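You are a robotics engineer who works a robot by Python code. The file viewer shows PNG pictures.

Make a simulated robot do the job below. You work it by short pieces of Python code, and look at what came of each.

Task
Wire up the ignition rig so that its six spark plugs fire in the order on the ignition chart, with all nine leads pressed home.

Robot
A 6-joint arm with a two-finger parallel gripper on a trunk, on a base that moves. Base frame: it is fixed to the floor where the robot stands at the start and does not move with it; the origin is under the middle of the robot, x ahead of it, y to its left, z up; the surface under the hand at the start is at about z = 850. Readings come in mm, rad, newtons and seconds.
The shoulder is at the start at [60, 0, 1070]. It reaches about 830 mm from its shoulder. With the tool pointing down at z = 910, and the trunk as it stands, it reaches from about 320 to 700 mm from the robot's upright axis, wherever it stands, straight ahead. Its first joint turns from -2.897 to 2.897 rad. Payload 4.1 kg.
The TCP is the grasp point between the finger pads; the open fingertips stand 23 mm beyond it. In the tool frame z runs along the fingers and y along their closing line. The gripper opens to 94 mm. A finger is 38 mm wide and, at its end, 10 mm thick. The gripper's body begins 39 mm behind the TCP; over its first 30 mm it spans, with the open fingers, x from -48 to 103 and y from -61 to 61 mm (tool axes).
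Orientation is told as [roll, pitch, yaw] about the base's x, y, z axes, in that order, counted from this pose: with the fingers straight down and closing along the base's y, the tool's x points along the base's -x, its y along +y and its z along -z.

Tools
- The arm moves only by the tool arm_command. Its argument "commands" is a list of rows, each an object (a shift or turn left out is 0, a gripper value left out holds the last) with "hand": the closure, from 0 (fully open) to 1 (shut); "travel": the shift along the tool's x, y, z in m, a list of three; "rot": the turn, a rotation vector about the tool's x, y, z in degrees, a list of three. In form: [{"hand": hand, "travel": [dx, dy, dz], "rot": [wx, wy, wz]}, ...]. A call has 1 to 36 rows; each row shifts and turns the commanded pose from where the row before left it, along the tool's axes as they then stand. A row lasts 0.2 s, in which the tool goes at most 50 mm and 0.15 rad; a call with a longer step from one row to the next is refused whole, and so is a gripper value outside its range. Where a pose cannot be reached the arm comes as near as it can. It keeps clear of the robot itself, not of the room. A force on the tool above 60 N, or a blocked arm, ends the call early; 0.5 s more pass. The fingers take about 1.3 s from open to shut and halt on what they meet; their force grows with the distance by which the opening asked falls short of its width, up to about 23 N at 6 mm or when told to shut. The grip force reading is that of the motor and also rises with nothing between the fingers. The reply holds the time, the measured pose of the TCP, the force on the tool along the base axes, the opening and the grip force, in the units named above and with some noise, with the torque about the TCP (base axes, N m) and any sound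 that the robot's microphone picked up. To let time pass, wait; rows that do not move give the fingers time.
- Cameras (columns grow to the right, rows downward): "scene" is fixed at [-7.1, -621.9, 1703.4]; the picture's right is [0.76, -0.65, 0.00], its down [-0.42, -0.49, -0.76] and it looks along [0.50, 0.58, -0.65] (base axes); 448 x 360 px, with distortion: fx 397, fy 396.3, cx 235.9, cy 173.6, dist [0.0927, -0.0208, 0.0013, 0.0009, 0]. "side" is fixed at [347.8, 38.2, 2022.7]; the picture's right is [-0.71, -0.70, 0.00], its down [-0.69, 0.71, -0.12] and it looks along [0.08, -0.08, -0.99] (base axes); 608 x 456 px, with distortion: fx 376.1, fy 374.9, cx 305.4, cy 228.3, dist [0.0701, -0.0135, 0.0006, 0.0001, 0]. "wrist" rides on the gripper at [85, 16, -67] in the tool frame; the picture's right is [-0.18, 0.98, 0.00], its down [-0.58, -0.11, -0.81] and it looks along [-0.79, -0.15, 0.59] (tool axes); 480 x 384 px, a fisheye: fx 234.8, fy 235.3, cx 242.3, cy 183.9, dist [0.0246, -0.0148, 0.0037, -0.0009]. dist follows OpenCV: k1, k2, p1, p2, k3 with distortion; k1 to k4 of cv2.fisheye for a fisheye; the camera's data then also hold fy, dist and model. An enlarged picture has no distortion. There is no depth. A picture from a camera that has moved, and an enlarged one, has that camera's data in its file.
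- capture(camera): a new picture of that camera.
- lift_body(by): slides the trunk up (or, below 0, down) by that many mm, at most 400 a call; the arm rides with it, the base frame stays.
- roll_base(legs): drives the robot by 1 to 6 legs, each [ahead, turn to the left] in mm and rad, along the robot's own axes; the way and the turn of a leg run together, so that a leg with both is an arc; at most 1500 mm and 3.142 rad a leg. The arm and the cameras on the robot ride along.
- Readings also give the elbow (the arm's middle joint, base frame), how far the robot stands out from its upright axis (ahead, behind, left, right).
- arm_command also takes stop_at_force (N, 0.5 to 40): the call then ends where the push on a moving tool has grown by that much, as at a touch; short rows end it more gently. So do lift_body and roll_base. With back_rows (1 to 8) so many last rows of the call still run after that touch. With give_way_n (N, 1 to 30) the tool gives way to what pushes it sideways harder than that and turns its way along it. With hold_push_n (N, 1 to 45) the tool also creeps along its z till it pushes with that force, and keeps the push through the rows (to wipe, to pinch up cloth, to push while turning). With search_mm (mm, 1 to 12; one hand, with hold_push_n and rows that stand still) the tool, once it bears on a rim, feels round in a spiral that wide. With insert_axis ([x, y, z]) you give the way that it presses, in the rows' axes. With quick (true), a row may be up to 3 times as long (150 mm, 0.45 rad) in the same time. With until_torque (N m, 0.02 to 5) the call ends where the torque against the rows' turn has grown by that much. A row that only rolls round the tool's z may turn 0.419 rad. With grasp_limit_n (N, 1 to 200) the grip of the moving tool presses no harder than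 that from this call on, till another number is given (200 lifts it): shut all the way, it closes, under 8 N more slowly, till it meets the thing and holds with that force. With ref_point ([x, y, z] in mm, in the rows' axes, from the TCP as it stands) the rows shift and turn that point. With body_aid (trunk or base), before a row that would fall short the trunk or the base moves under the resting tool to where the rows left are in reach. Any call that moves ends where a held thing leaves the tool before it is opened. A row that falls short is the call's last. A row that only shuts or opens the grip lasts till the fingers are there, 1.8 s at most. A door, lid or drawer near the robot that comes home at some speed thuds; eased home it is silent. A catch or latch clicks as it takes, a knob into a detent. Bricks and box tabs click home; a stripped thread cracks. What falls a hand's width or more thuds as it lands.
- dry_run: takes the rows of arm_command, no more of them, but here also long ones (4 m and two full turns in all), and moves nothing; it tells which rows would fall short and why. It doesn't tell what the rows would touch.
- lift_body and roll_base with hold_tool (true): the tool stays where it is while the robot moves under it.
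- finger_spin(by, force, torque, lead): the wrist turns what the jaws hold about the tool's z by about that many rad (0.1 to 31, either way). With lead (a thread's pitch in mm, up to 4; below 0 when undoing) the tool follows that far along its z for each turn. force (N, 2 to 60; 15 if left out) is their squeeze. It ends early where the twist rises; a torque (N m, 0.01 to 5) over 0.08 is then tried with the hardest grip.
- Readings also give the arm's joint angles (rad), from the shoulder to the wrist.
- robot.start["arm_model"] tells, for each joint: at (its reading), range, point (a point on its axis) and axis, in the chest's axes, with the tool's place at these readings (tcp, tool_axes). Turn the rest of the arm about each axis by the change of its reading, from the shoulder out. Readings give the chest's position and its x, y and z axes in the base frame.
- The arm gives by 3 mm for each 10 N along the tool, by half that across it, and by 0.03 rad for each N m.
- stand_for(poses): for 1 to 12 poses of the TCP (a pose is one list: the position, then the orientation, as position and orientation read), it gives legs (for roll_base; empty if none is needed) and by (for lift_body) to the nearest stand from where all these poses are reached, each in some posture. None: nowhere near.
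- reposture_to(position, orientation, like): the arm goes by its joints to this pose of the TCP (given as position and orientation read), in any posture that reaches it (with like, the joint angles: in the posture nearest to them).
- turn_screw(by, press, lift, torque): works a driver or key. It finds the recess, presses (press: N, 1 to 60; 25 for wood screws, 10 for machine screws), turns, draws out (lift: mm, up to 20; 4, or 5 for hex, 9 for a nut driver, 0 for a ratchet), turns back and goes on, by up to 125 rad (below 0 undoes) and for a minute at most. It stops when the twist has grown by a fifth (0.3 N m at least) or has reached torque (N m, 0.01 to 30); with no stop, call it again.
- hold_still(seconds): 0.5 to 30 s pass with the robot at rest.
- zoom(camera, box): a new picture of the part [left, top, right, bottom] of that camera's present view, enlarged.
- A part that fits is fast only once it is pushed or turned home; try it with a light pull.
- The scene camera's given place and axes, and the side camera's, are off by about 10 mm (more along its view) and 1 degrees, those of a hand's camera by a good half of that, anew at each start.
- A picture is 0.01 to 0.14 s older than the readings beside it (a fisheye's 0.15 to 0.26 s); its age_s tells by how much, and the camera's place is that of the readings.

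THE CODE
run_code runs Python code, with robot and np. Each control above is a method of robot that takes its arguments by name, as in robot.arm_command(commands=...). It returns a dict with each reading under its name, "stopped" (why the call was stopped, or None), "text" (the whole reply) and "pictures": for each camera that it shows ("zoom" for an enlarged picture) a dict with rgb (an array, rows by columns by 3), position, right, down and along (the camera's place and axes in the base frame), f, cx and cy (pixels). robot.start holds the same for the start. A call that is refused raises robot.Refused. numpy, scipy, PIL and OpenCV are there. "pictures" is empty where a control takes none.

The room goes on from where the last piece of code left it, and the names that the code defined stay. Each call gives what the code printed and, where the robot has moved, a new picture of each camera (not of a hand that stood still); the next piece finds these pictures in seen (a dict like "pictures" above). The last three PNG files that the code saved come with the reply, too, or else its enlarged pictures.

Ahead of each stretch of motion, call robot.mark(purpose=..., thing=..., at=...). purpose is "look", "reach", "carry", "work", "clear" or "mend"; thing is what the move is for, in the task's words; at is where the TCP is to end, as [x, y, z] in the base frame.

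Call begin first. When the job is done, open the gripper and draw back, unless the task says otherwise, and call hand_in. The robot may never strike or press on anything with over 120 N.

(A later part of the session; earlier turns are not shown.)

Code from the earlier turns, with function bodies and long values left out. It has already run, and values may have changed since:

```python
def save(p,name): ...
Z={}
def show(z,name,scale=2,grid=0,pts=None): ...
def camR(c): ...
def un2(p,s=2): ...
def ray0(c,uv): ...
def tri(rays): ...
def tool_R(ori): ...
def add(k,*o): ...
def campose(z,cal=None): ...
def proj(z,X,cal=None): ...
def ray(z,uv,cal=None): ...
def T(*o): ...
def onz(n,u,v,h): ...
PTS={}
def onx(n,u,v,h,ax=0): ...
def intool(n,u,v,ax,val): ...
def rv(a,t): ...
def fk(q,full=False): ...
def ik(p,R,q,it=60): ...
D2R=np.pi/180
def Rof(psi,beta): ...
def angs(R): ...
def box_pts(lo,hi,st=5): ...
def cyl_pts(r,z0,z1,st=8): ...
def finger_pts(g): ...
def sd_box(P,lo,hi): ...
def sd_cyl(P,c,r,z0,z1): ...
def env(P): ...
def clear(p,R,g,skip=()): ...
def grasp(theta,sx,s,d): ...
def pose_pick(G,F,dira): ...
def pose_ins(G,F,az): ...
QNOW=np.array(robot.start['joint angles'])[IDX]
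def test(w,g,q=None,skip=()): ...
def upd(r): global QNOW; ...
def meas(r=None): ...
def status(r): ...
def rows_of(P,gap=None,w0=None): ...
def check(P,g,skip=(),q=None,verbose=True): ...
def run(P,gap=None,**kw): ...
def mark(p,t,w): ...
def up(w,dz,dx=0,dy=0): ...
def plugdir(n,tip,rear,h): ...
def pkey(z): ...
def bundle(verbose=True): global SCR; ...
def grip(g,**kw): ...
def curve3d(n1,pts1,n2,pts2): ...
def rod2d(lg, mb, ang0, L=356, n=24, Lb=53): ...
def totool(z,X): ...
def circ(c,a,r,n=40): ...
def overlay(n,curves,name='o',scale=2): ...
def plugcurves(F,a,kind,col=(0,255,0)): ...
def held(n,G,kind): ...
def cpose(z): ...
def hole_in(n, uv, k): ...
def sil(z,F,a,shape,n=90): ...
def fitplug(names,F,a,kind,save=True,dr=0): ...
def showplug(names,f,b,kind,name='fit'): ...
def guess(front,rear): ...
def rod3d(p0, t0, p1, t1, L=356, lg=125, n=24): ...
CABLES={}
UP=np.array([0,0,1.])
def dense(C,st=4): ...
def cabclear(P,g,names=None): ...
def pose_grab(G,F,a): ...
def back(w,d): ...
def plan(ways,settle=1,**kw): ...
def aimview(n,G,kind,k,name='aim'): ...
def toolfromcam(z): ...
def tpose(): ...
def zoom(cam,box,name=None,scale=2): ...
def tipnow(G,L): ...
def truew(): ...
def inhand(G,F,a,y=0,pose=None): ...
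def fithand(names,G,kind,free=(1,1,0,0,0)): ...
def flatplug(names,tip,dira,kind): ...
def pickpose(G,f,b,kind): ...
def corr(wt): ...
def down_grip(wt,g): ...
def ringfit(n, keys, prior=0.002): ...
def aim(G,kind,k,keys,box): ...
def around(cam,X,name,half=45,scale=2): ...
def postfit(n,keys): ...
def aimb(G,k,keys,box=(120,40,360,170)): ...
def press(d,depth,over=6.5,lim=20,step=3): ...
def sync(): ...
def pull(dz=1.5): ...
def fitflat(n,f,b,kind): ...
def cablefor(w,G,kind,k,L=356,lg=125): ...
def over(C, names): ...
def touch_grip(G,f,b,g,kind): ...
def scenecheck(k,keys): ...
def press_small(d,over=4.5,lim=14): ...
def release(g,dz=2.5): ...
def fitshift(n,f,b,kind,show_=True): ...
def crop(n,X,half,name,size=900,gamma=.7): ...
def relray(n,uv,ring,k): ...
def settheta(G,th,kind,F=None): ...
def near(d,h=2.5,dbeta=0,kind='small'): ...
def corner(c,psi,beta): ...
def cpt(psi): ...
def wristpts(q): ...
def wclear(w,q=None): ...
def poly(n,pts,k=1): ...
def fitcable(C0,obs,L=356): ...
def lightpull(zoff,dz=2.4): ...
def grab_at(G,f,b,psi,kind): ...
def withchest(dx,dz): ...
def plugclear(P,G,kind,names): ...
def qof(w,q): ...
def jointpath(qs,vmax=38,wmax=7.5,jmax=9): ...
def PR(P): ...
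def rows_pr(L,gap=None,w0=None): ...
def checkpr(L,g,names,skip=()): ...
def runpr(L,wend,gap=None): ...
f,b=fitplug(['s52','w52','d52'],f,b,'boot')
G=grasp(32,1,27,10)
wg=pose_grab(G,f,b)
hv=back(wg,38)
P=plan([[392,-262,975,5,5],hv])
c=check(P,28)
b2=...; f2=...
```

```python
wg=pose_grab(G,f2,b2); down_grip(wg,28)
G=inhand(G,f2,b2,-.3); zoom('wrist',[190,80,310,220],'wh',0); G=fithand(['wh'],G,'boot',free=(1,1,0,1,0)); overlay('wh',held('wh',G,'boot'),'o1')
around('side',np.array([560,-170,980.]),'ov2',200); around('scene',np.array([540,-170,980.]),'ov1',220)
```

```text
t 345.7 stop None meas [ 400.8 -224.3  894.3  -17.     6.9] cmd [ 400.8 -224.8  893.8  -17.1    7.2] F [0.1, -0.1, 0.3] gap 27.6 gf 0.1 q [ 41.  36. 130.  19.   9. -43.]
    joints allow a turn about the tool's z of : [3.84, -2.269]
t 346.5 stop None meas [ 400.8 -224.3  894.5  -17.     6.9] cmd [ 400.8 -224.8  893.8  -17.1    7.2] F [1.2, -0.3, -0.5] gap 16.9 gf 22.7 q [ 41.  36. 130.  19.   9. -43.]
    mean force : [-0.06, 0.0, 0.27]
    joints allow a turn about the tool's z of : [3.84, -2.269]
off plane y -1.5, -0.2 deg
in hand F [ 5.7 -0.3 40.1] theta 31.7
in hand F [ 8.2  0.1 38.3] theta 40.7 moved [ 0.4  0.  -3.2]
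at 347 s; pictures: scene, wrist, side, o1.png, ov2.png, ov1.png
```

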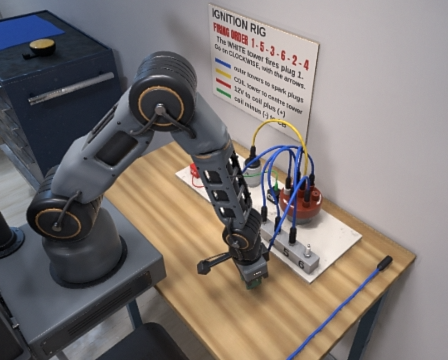

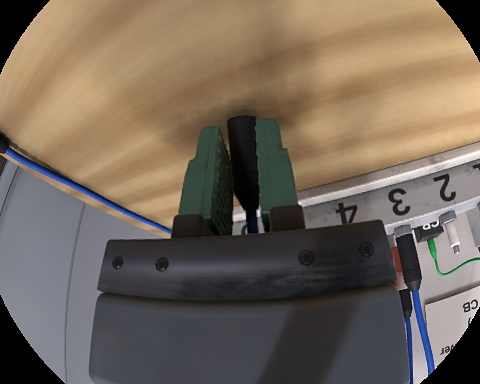

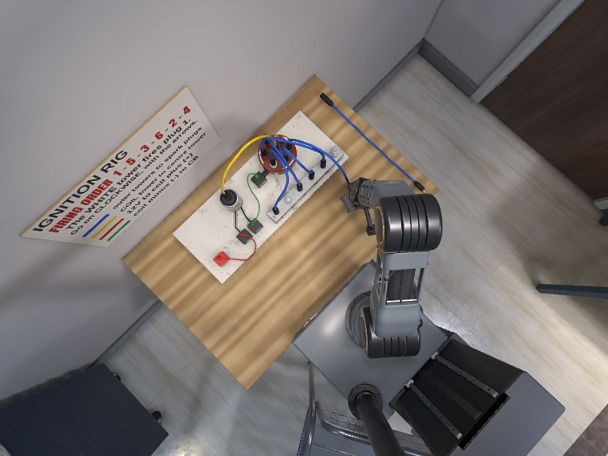

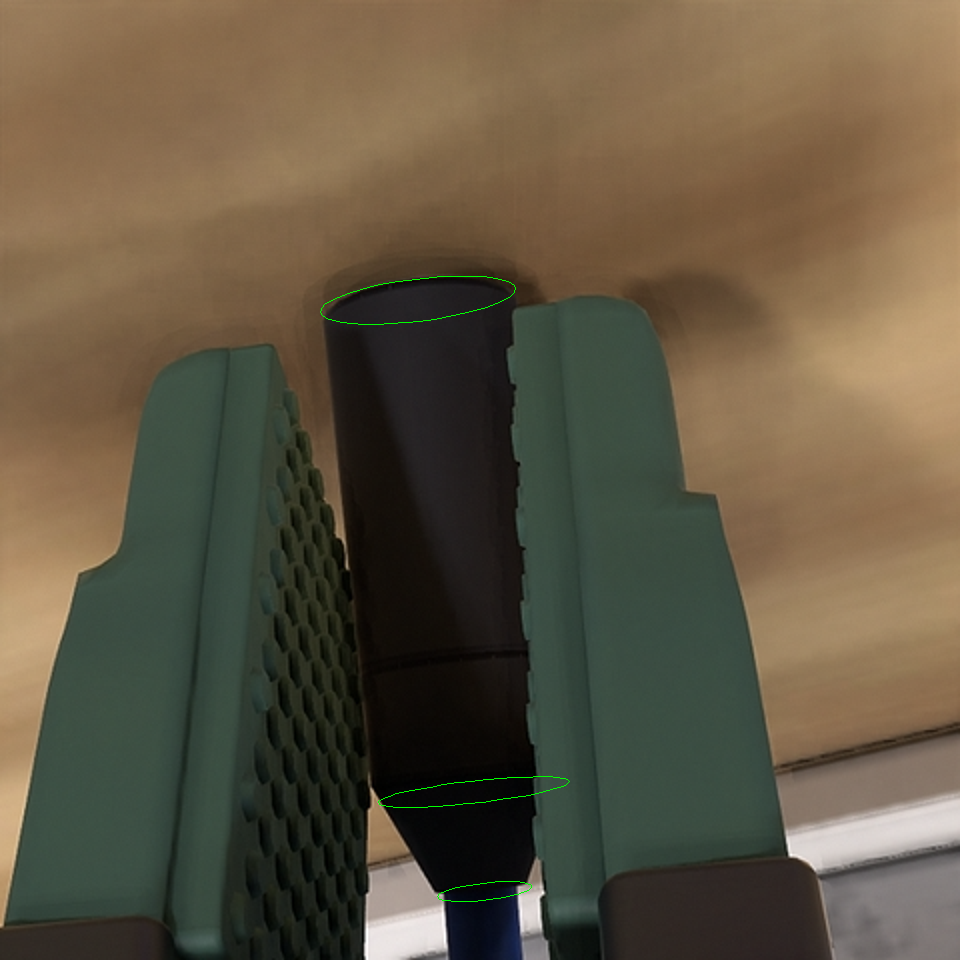

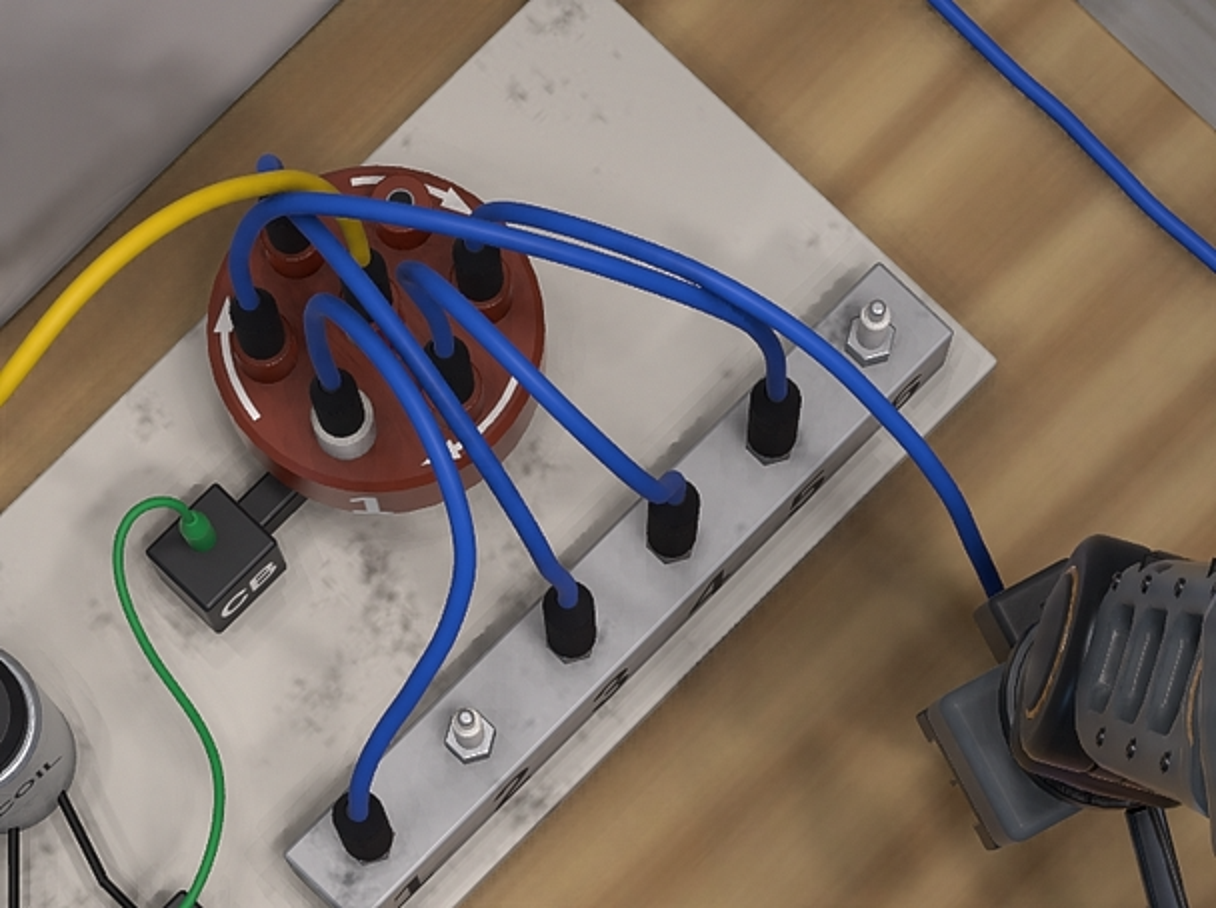

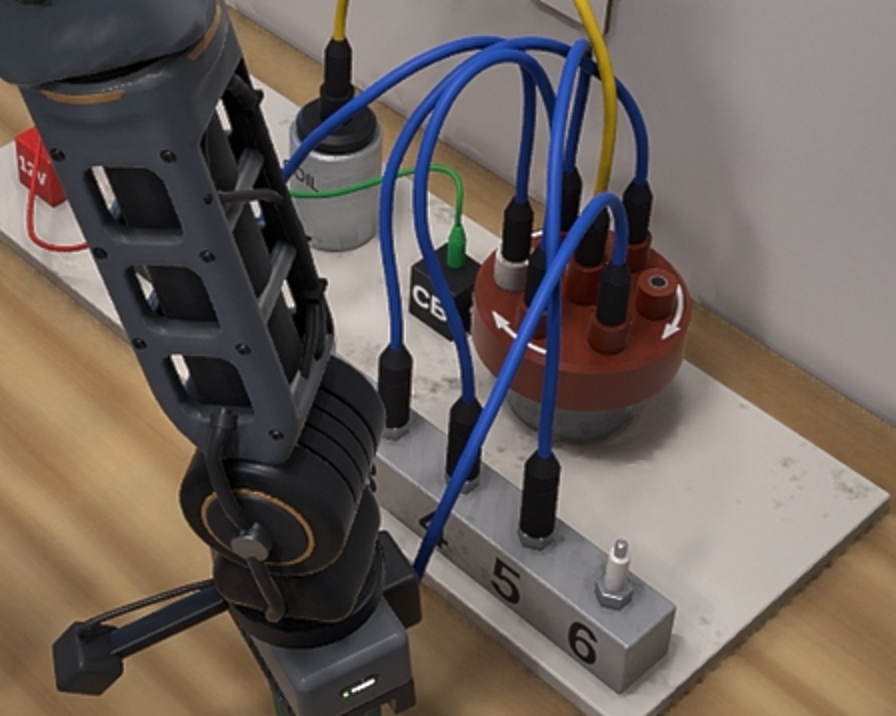

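```python
G=inhand(G,f2,b2,-.3); G=fithand(['wh'],G,'boot',free=(1,1,0,0,0)); overlay('wh',held('wh',G,'boot'),'o1')
hvP=pose_ins(G,PTS['P2']+UP*8,197); print(hvP)
ways=[[404,-227,960,-15,8],[440,-225,1090,-5,12],[472,-200,1160,5,15],[478,-135,1160,12,18],[472,-112,1085,15,25],[480,-92,1010,17,30],up(hvP,6,-8),hvP]
P=plan(ways); c=check(P,17,skip=('P2',)); cabclear(P,17,['A','E','B','W','Y','red','green']); plugclear(P,G,'boot',['A','E','B','W'])
for w in ways:
    C=cablefor(np.array(w,float),G,'boot','D'); print(np.round(w),'apex',C[C[:,2].argmax()].round(),over(C,['A','E','B','W']))
for k in 'WABE': print(k,CABLES[k].round()[::2].astype(int).tolist())
```

```text
off plane y -1.5, -0.2 deg
in hand F [ 5.7 -0.3 40.1] theta 31.7
in hand F [ 5.6  0.8 40. ] theta 31.7 moved [ 1.1 -0.1]
[526.4 -85.6 983.8  17.   31.7]
rows 18 ikerr 0.000 limit margin [122.  81.   7.  67.  66.  42.] max dq 24 min|q6| 10 qend [  21.   23.  133.   97.   19. -130.] clear [(20.4, 'finger', 'P3', 16), (20.4, 'finger', 'P3', 17), (23.6, 'finger', 'P3', 15)]
E [97, 95, 90, 80, 74, 77, 71, 68, 56, 48, 37, 32, 39, 28, 24, 15, 11, 11]
B [113, 113, 114, 109, 106, 109, 109, 102, 87, 77, 61, 44, 35, 34, 29, 6, 0, 0]
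A [93, 94, 96, 96, 96, 90, 88, 91, 88, 93, 99, 99, 93, 90, 88, 81, 77, 77]
red [290, 293, 299, 307, 318, 330, 338, 342, 325, 295, 265, 237, 210, 184, 162, 152, 149, 149]
green [247, 248, 254, 260, 264, 265, 270, 273, 262, 248, 227, 200, 173, 147, 121, 104, 95, 95]
W [145, 146, 141, 133, 123, 116, 118, 113, 89, 68, 53, 44, 43, 45, 28, 8, 0, 0]
Y [224, 220, 217, 210, 203, 197, 190, 177, 165, 156, 152, 154, 156, 155, 142, 122, 112, 112]
plug [117, 109, 105, 101, 94, 88, 84, 75, 55, 43, 44, 46, 42, 41, 34, 25, 28, 28]
[ 404 -227  960  -15    8] apex [ 547. -223. 1100.] {'A': (1, 56, [553.0, -221.0, 1045.0]), 'E': (37, -30, [626.0, -154.0, 1025.0]), 'B': (43, -104, [645.0, -145.0, 1100.0]), 'W': (65, -60, [641.0, -123.0, 1056.0])}
[ 440 -225 1090   -5   12] apex [ 560. -215. 1173.] {'A': (0, 109, [560.0, -215.0, 1064.0]), 'E': (37, -30, [626.0, -154.0, 1025.0]), 'B': (43, -104, [645.0, -145.0, 1100.0]), 'W': (65, -60, [641.0, -123.0, 1056.0])}
[ 472 -200 1160    5   15] apex [ 561. -192. 1216.] {'A': (1, 110, [590.0, -191.0, 1100.0]), 'E': (14, 251, [542.0, -179.0, 963.0]), 'B': (42, 8, [655.0, -145.0, 1093.0]), 'W': (64, 89, [641.0, -123.0, 1056.0])}
[ 478 -135 1160   12   18] apex [ 565. -144. 1216.] {'A': (0, 70, [627.0, -167.0, 1106.0]), 'E': (1, 93, [565.0, -144.0, 1123.0]), 'B': (8, 250, [542.0, -130.0, 962.0]), 'W': (36, 104, [574.0, -109.0, 1113.0])}
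[ 472 -112 1085   15   25] apex [ 560. -135. 1177.] {'A': (1, 39, [622.0, -170.0, 1107.0]), 'E': (1, 51, [577.0, -144.0, 1125.0]), 'B': (1, 184, [543.0, -128.0, 989.0]), 'W': (27, 66, [561.0, -105.0, 1109.0])}
[ 480  -92 1010   17   30] apex [ 569. -135. 1142.] {'A': (1, 3, [620.0, -172.0, 1107.0]), 'E': (1, 15, [583.0, -144.0, 1125.0]), 'B': (1, 52, [560.0, -128.0, 1089.0]), 'W': (19, 30, [552.0, -100.0, 1103.0])}
[518. -86. 990.  17.  32.] apex [ 591. -138. 1138.] {'A': (1, 9, [622.0, -170.0, 1107.0]), 'E': (1, 15, [597.0, -145.0, 1121.0]), 'B': (0, 30, [589.0, -136.0, 1108.0]), 'W': (0, 7, [544.0, -90.0, 1090.0])}
[526. -86. 984.  17.  32.] apex [ 592. -135. 1136.] {'A': (1, 9, [625.0, -169.0, 1107.0]), 'E': (1, 17, [602.0, -146.0, 1117.0]), 'B': (1, 26, [594.0, -137.0, 1109.0]), 'W': (0, 14, [566.0, -107.0, 1111.0])}
W [[640, -122, 996], [641, -121, 1025], [641, -123, 1055], [635, -119, 1083], [619, -110, 1103], [590, -110, 1112], [561, -106, 1109], [544, -91, 1091], [539, -75, 1067], [539, -59, 1042], [540, -44, 1017], [541, -34, 989], [542, -30, 960]]
A [[678, -122, 996], [676, -122, 1026], [674, -126, 1056], [667, -139, 1083], [648, -154, 1100], [623, -170, 1107], [598, -186, 1104], [577, -200, 1090], [562, -213, 1069], [553, -222, 1043], [547, -226, 1016], [544, -228, 988], [542, -229, 960]]
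B [[697, -155, 996], [696, -155, 1024], [689, -152, 1051], [674, -148, 1074], [653, -145, 1094], [628, -143, 1108], [600, -138, 1111], [573, -132, 1100], [552, -125, 1079], [542, -122, 1051], [542, -124, 1020], [543, -128, 990], [542, -130, 960]]
E [[621, -155, 996], [626, -154, 1025], [627, -152, 1055], [622, -150, 1085], [609, -147, 1112], [584, -144, 1125], [555, -144, 1119], [534, -149, 1098], [526, -157, 1071], [528, -164, 1042], [535, -169, 1015], [541, -175, 988], [542, -180, 960]]
at 347 s; pictures: o1.png
```

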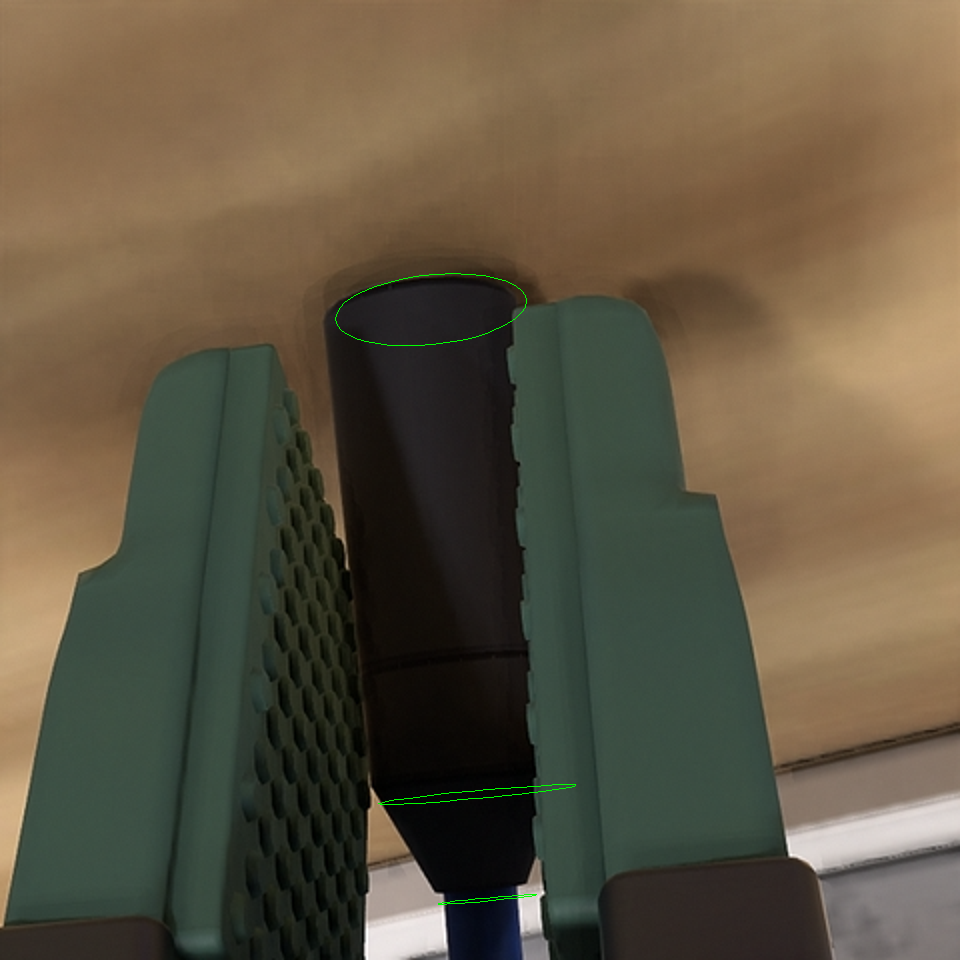

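```python
G['F'][1]=-.1
def qpath(P,q=None):
    q=(QNOW if q is None else q).copy()
    for x in P:
        q,e=ik(x[:3],Rof(*x[3:]),q); print(x.round(),np.degrees(q).round(),round(e,3))
ways=[[406,-227,960,-12,7],[440,-225,1090,0,8],[472,-200,1160,10,12],[478,-135,1155,20,16],[474,-112,1085,24,22],[484,-94,1015,24,27]]
P=plan(ways); c=check(P,17,skip=('P2',)); cabclear(P,17,['A','E','B','W']); qpath(P)
w0=P[-1]; P2_=plan([up(hvP,6,-8),hvP],w0=w0); qpath(P2_,c['q'])
```

```text
rows 16 ikerr 0.000 limit margin [122.  83.  10. 101.  63.  65.] max dq 13 min|q6| 10 qend [  25.   14.  137.   63.   22. -107.] clear [(31.5, 'finger', 'table', 0), (46.9, 'finger', 'P3', 14), (46.9, 'finger', 'P3', 15)]
E [97, 95, 88, 79, 74, 77, 71, 67, 55, 43, 33, 37, 23, 18, 20, 20]
B [113, 113, 112, 108, 106, 109, 108, 101, 85, 72, 52, 37, 31, 32, 32, 32]
A [93, 92, 93, 93, 96, 91, 90, 91, 87, 95, 99, 92, 85, 84, 86, 86]
W [145, 145, 139, 131, 121, 115, 118, 110, 86, 65, 49, 43, 43, 35, 32, 32]
[ 401. -225.  907.  -16.    7.] [ 42.  33. 130.  17.  10. -42.] 0.0
[ 403. -227.  932.  -14.    7.] [ 42.  29. 131.  13.  15. -40.] 0.0
[ 407. -227.  971.  -11.    7.] [ 41.  22. 131.  10.  21. -39.] 0.0
[ 415. -227. 1009.   -8.    7.] [ 41.  17. 129.   8.  28. -40.] 0.0
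[ 426. -226. 1046.   -5.    7.] [ 40.  13. 126.   7.  35. -41.] 0.0
[ 438. -225. 1083.   -1.    8.] [ 39.   9. 123.   7.  42. -43.] 0.0
[ 451. -221. 1119.    3.    9.] [ 38.   7. 119.   8.  48. -45.] 0.0
[ 466. -209. 1152.    7.   11.] [ 36.   4. 116.   9.  52. -48.] 0.0
[ 475. -180. 1159.   14.   13.] [ 32.   2. 118.  12.  52. -53.] 0.0
[ 478. -141. 1156.   19.   15.] [ 28.  -1. 122.  15.  49. -55.] 0.0
[ 476. -121. 1127.   23.   19.] [ 27.  -1. 127.  21.  42. -64.] 0.0
[ 474. -113. 1089.   24.   22.] [ 27.   3. 132.  30.  35. -74.] 0.0
[ 477. -103. 1052.   24.   24.] [ 26.   7. 136.  43.  27. -87.] 0.0
[ 481.  -97. 1027.   24.   26.] [ 25.  12. 137.  56.  24. -99.] 0.0
[ 484.  -94. 1015.   24.   27.] [  25.   14.  137.   63.   22. -107.] 0.0
[ 484.  -94. 1015.   24.   27.] [  25.   14.  137.   63.   22. -107.] 0.0
[ 489.  -92. 1011.   22.   28.] [  24.   15.  137.   69.   21. -111.] 0.0
[ 502.  -88. 1002.   19.   30.] [  23.   18.  137.   83.   20. -120.] 0.0
[518. -86. 990.  17.  32.] [  21.   21.  135.   95.   19. -129.] 0.0
[526. -86. 984.  17.  32.] [  21.   23.  133.   97.   19. -130.] 0.0
[526. -86. 984.  17.  32.] [  21.   23.  133.   97.   19. -130.] 0.0
at 347 s; pictures: none, as the robot has not moved
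```

```python
mark('carry','boot of the lead for spark plug 2',hvP)
run(P)
around('side',np.array([580,-140,1020.]),'ov2',170); around('scene',np.array([560,-140,1030.]),'ov1',190)
p,R=tpose(); around('scene',p+R@G['F'],'sb',45)
```

```text
t 349.9 stop None meas [ 484.4  -94.9 1015.6   24.2   27. ] cmd [ 484.  -94. 1015.   24.   27.] F [0.6, 0.6, 0.6] gap 16.8 gf 22.7 q [  25.   14.  137.   62.   23. -106.]
    joints allow a turn about the tool's z of : [4.887, -1.047]
at 350 s; pictures: scene, wrist, side, ov2.png, ov1.png, sb.png
```

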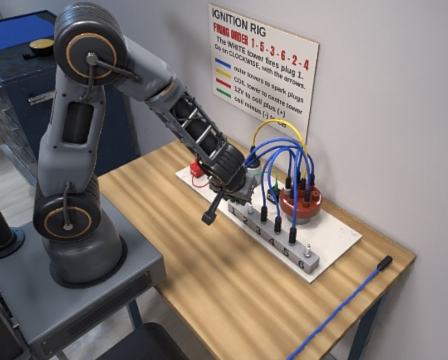

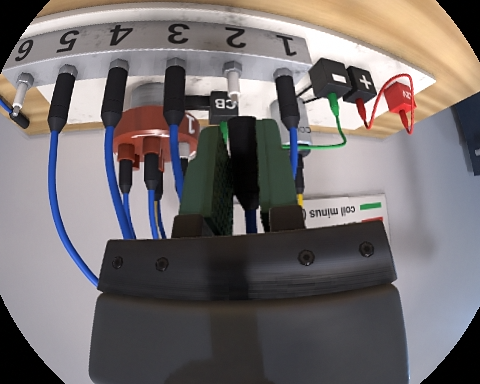

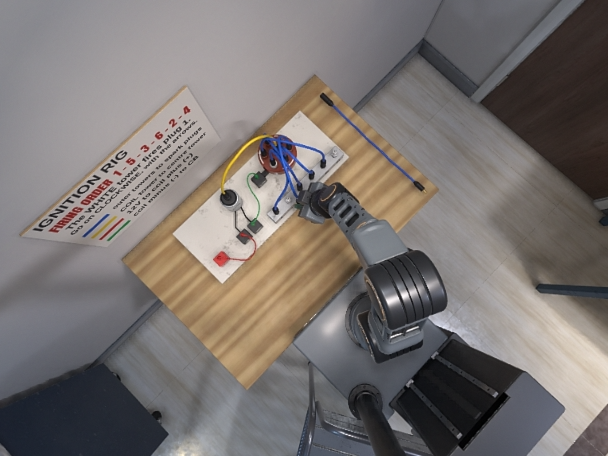

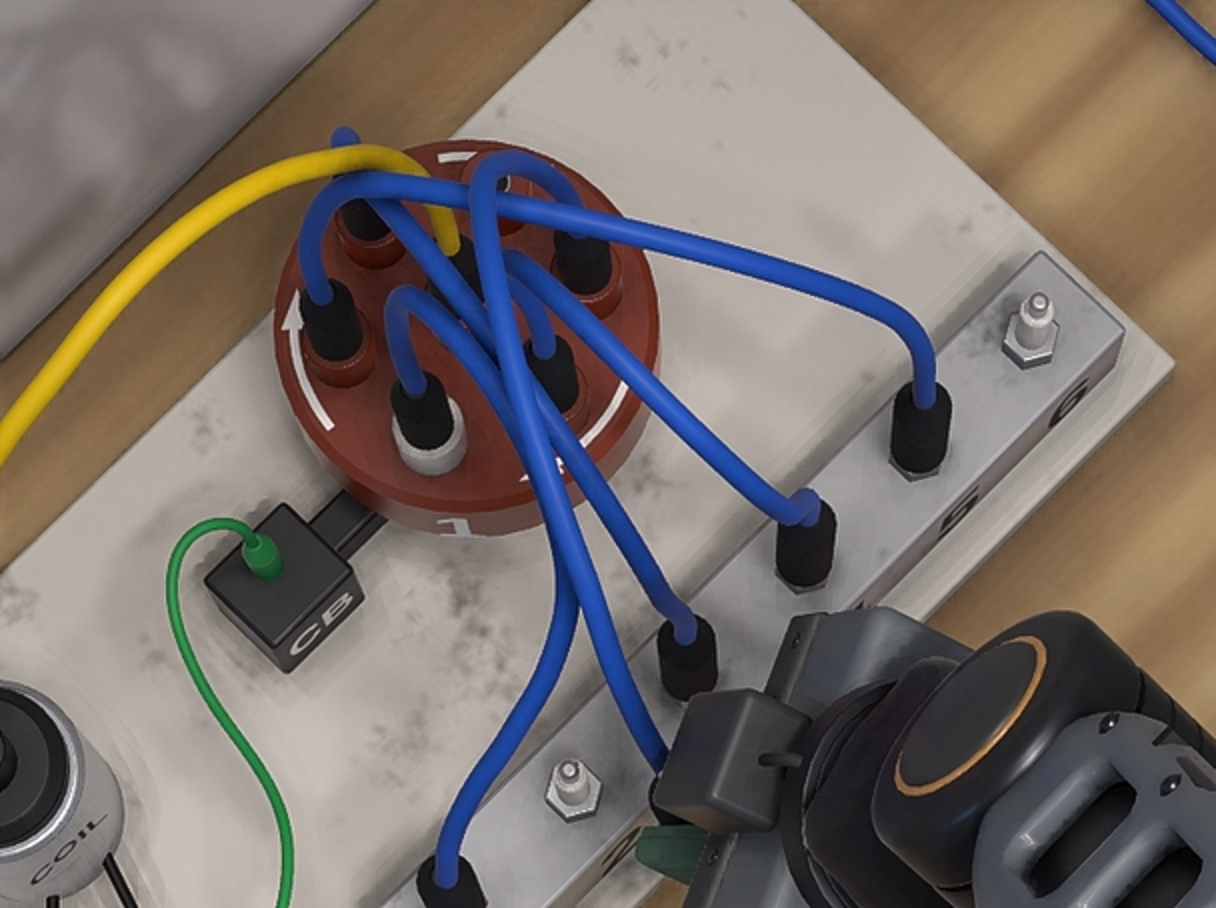

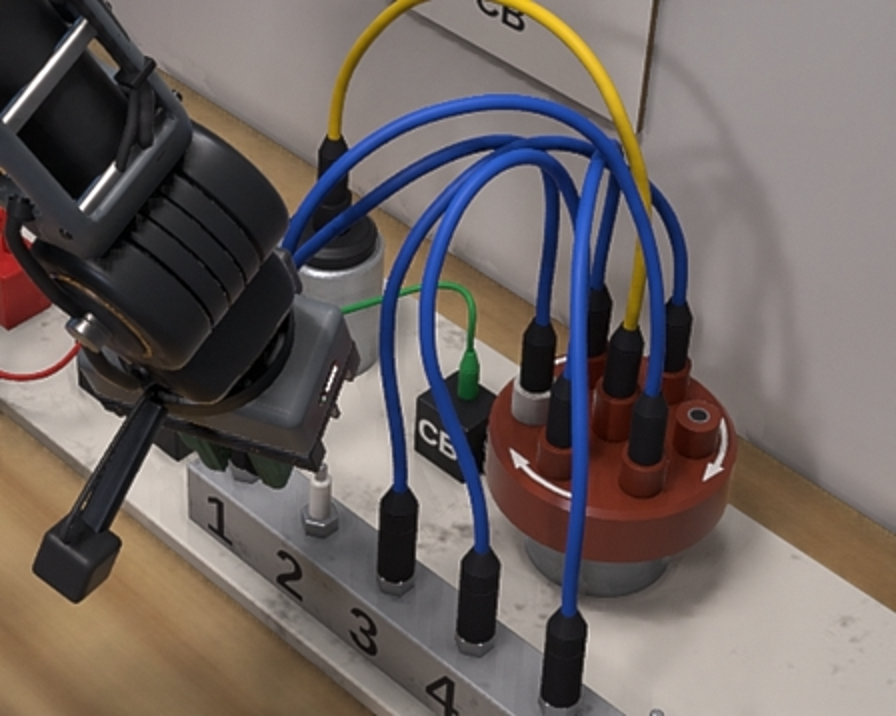

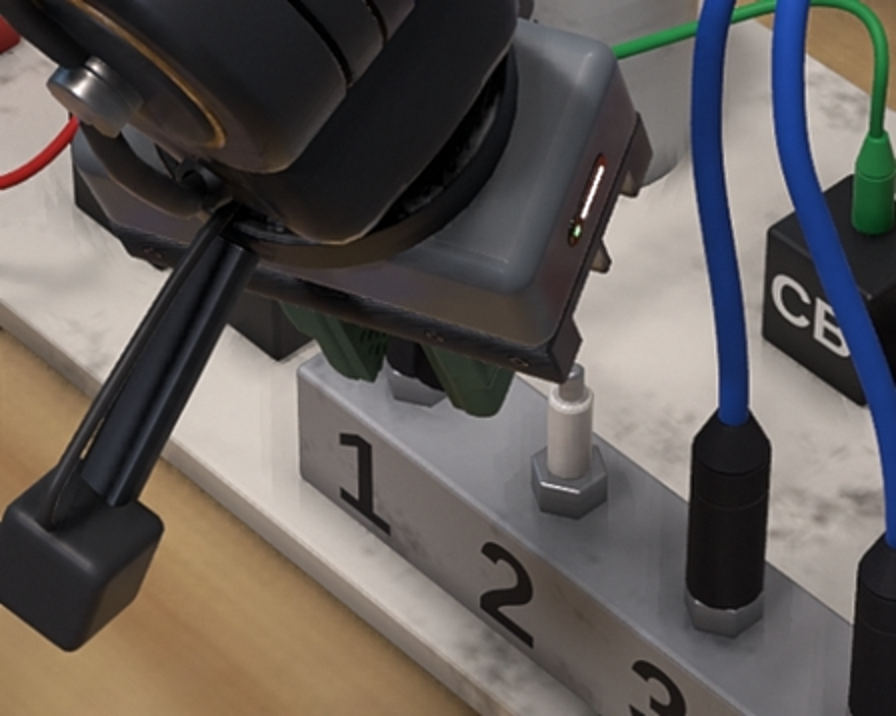

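```python
zoom('wrist',[200,100,290,215],'wh',0)
res=[]
for th in (30,33,36,39):
    g0=dict(G); t=th*D2R; a=np.array([np.sin(t),0,np.cos(t)]); c=G['F']-24*G['a']; g0['a']=a; g0['F']=c+24*a; g0['theta']=th
    res.append(fithand(['wh'],g0,'boot',free=(1,1,1,1,1)))
z=Z['wh']; z['rgb0']=z['rgb']; z['rgb']=(255*(z['rgb']/255.)**.5).astype(np.uint8)
overlay('wh',held('wh',res[1],'boot'),'o1'); show(z,'o2',2); z['rgb']=z['rgb0']
p,R=tpose(); around('side',p+R@G['F']-R@G['a']*40,'db',30); overlay('db',held('db',G,'boot'),'o3')
```

```text
in hand F [ 5.  -0.1 40.4] theta 31.3 moved [-0.3  0.   0.4 -0.5  0.3]
in hand F [ 4.6 -0.5 41.6] theta 34.7 moved [-0.2  0.8  2.8 -0.6 -0.2]
in hand F [ 4.6 -0.5 41.6] theta 34.6 moved [-0.2  0.6  3.   0.5 -0.2]
in hand F [ 7.2  0.1 38.8] theta 38.7 moved [ 0.2 -0.1  0.9  0.1 -0.1]
at 350 s; pictures: o2.png, db.png, o3.png
```

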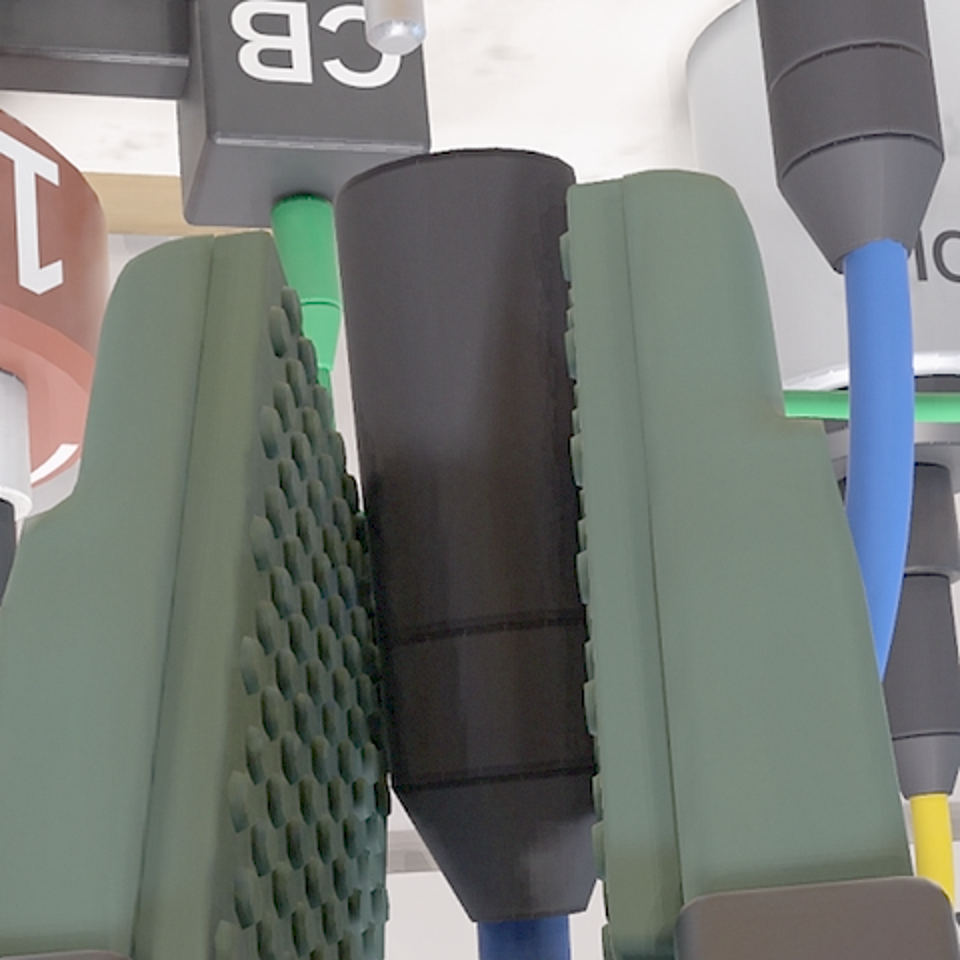

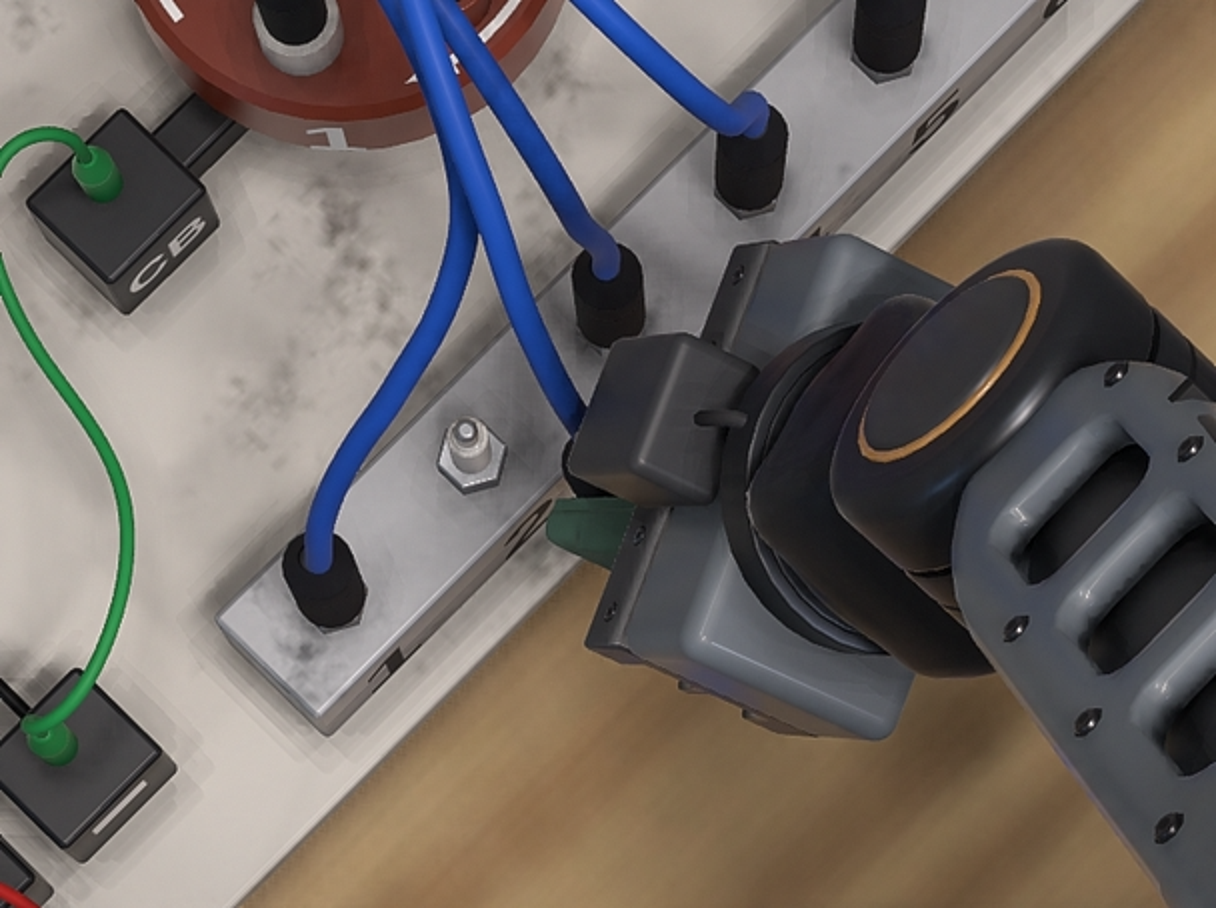

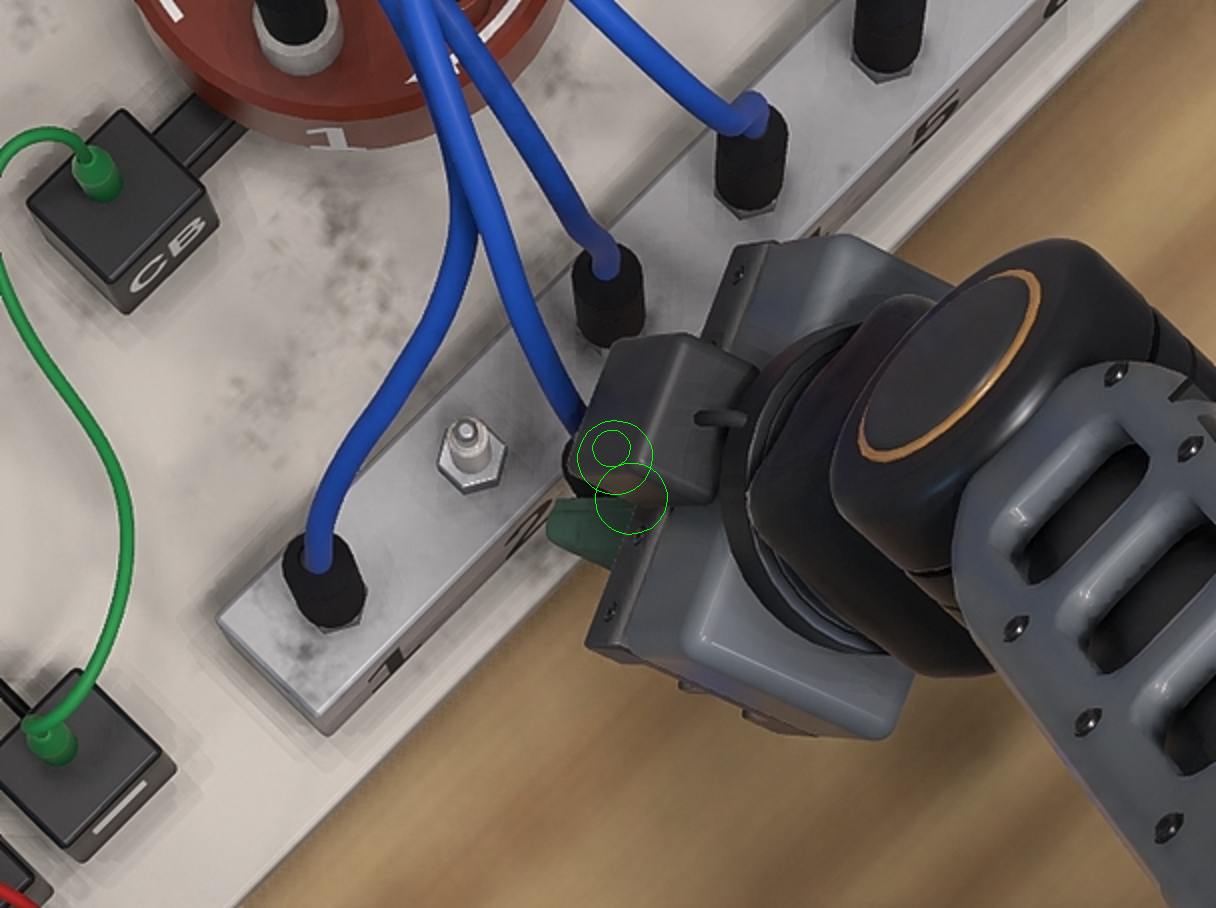

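```python
G1=res[1]; z=Z['db']
p,R=tpose(); crop('db',p+R@G['F']-R@G['a']*40,30,'dk',gamma=.6); 
fp=finger_pts(16.8); 
fc=[(np.array([[-19,s*8.4,-20],[-19,s*8.4,23],[-19,s*18.4,23],[19,s*18.4,23],[19,s*8.4,23],[-19,s*8.4,23]])@R.T+p,(255,255,0)) for s in (1,-1)]
overlay('dk',held('dk',G1,'boot')+fc,'o3')
z=Z['wh']; z['rgb']=(255*(z['rgb0']/255.)**.5).astype(np.uint8); overlay('wh',held('wh',G1,'boot'),'o1'); z['rgb']=z['rgb0']
```

```text
at 350 s; pictures: dk.png, o3.png, o1.png
```

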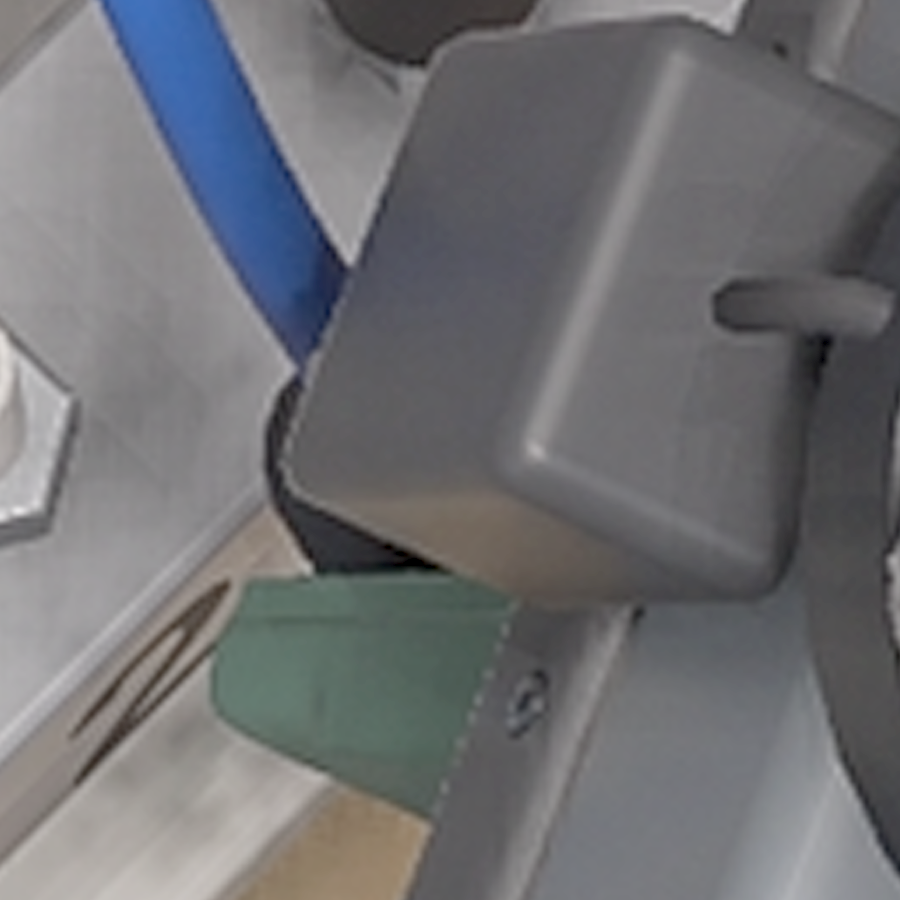

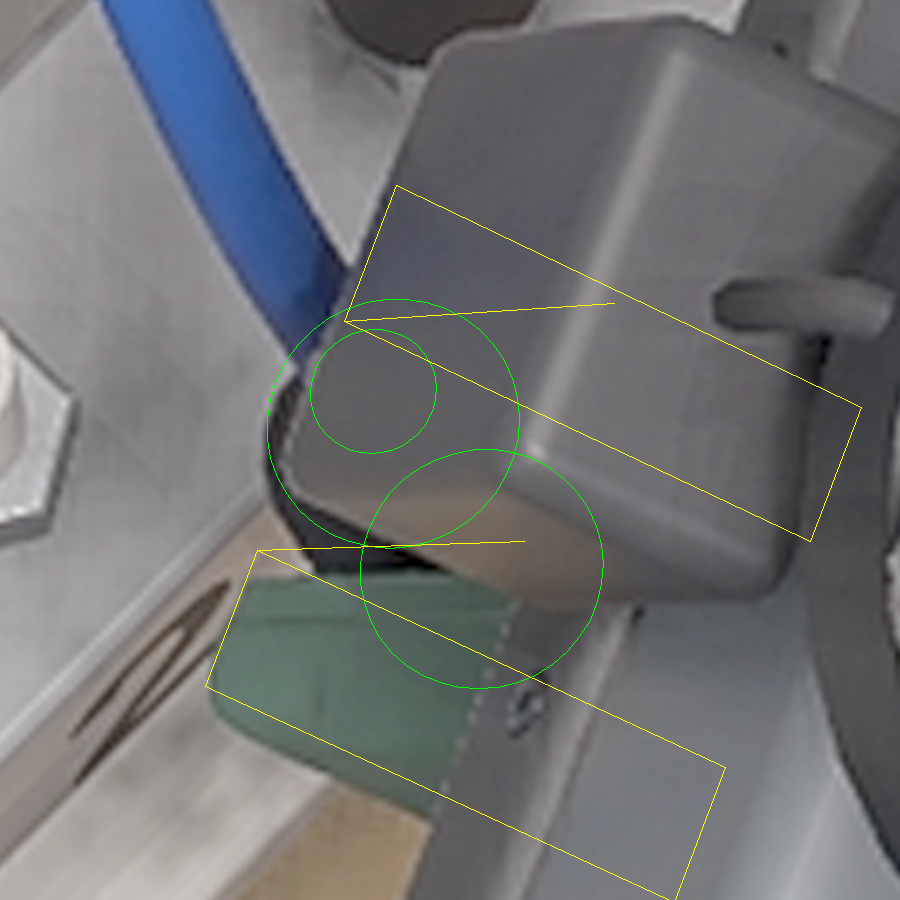

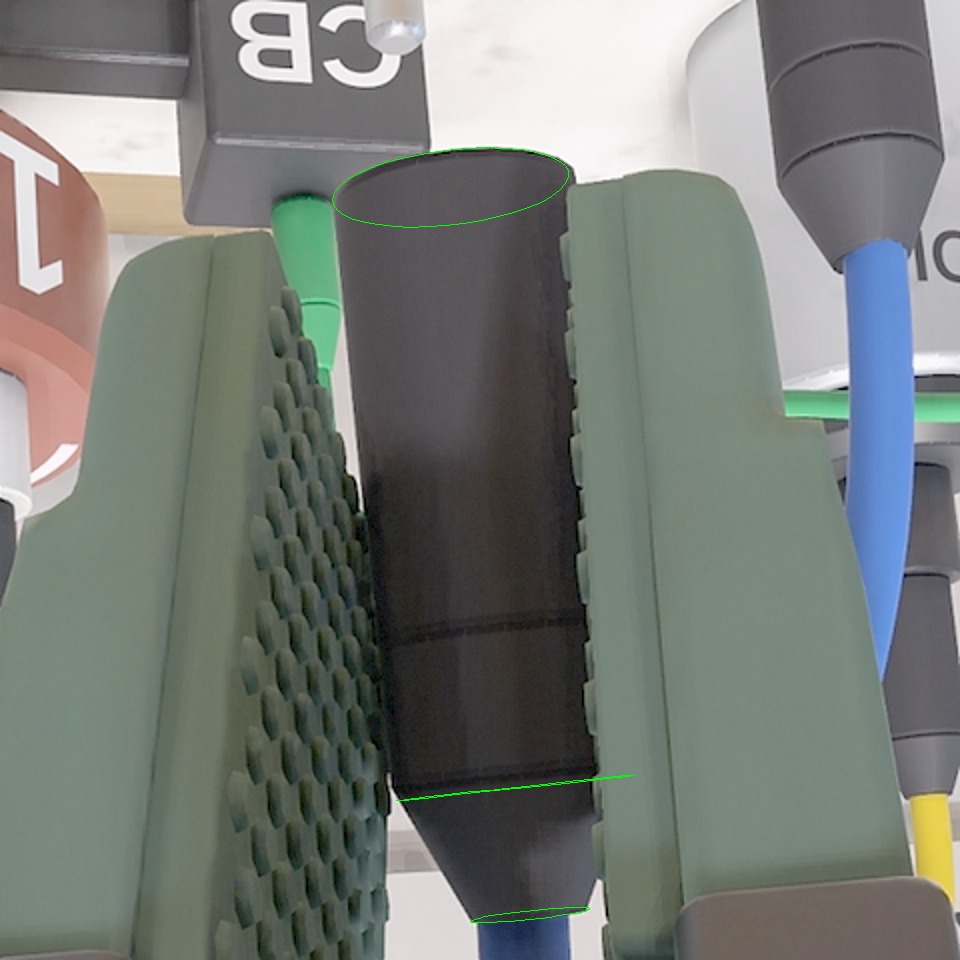

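```python
G=dict(G1); G['F']=G['F'].copy(); G['F'][1]=-.3; G['a']=np.array([np.sin(34.5*D2R),0,np.cos(34.5*D2R)]); G['theta']=34.5
hvP=pose_ins(G,PTS['P2']+UP*8,198); print(hvP)
wi=up(hvP,-38.5-6.5); print(test(wi,17,skip=('P2',)))
P=plan([up(hvP,7,-9),corr(hvP)],vmax=22,wmax=4); c=check(P,17,skip=('P2',)); qpath(P); qpath([up(hvP,-20),wi],c['q'])
if c['ok']:
    run(P); d=aimb(G,'P2',[])
    around('scene',PTS['P2']+UP*20,'k4',45); around('side',np.array([580,-140,1020.]),'ov2',170)
```

```text
[522.9 -85.9 983.7  18.   34.5]
([22, 32, 133, 120, 25, -157], np.float64(0.0), [(8.1, 'finger', 'rail'), (13.9, 'body', 'P3'), (17.2, 'finger', 'P3'), (21.1, 'finger', 'P1')])
rows 7 ikerr 0.000 limit margin [139.  95.   9.  59.  93.  32.] max dq 13 min|q6| 22 qend [  21.   23.  135.  105.   22. -140.] clear [(20.3, 'finger', 'P1', 5), (20.3, 'finger', 'P1', 6), (23.2, 'finger', 'P1', 4)]
[ 486.  -94. 1013.   23.   28.] [  25.   14.  137.   67.   22. -110.] 0.0
[ 490.  -92. 1010.   22.   30.] [  25.   15.  137.   75.   22. -116.] 0.0
[ 498.  -90. 1004.   20.   32.] [  24.   17.  138.   87.   22. -127.] 0.0
[509. -87. 994.  18.  34.] [  23.   20.  137.  100.   22. -137.] 0.0
[519. -85. 987.  18.  34.] [  22.   22.  135.  104.   22. -139.] 0.0
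[523. -83. 984.  18.  34.] [  21.   23.  135.  105.   22. -140.] 0.0
[523. -83. 984.  18.  34.] [  21.   23.  135.  105.   22. -140.] 0.0
[523. -86. 964.  18.  34.] [  22.   27.  134.  112.   23. -148.] 0.0
[523. -86. 939.  18.  34.] [  22.   32.  133.  120.   25. -157.] 0.0
t 351.6 stop None meas [522.9 -83.3 984.9  18.1  34.6] cmd [523.1 -83.2 983.6  18.   34.5] F [-1.0, -0.5, 0.3] gap 16.8 gf 22.9 q [  21.   23.  135.  104.   22. -139.]
    joints allow a turn about the tool's z of : [5.411, -0.524]
post shift [-0.7 -0.6 -0.3] [1.2]
offset [-0.1 -3.  -7.8] tilt [0.1 0.1]
at 352 s; pictures: scene, wrist, side, aim.png, k4.png, ov2.png
```

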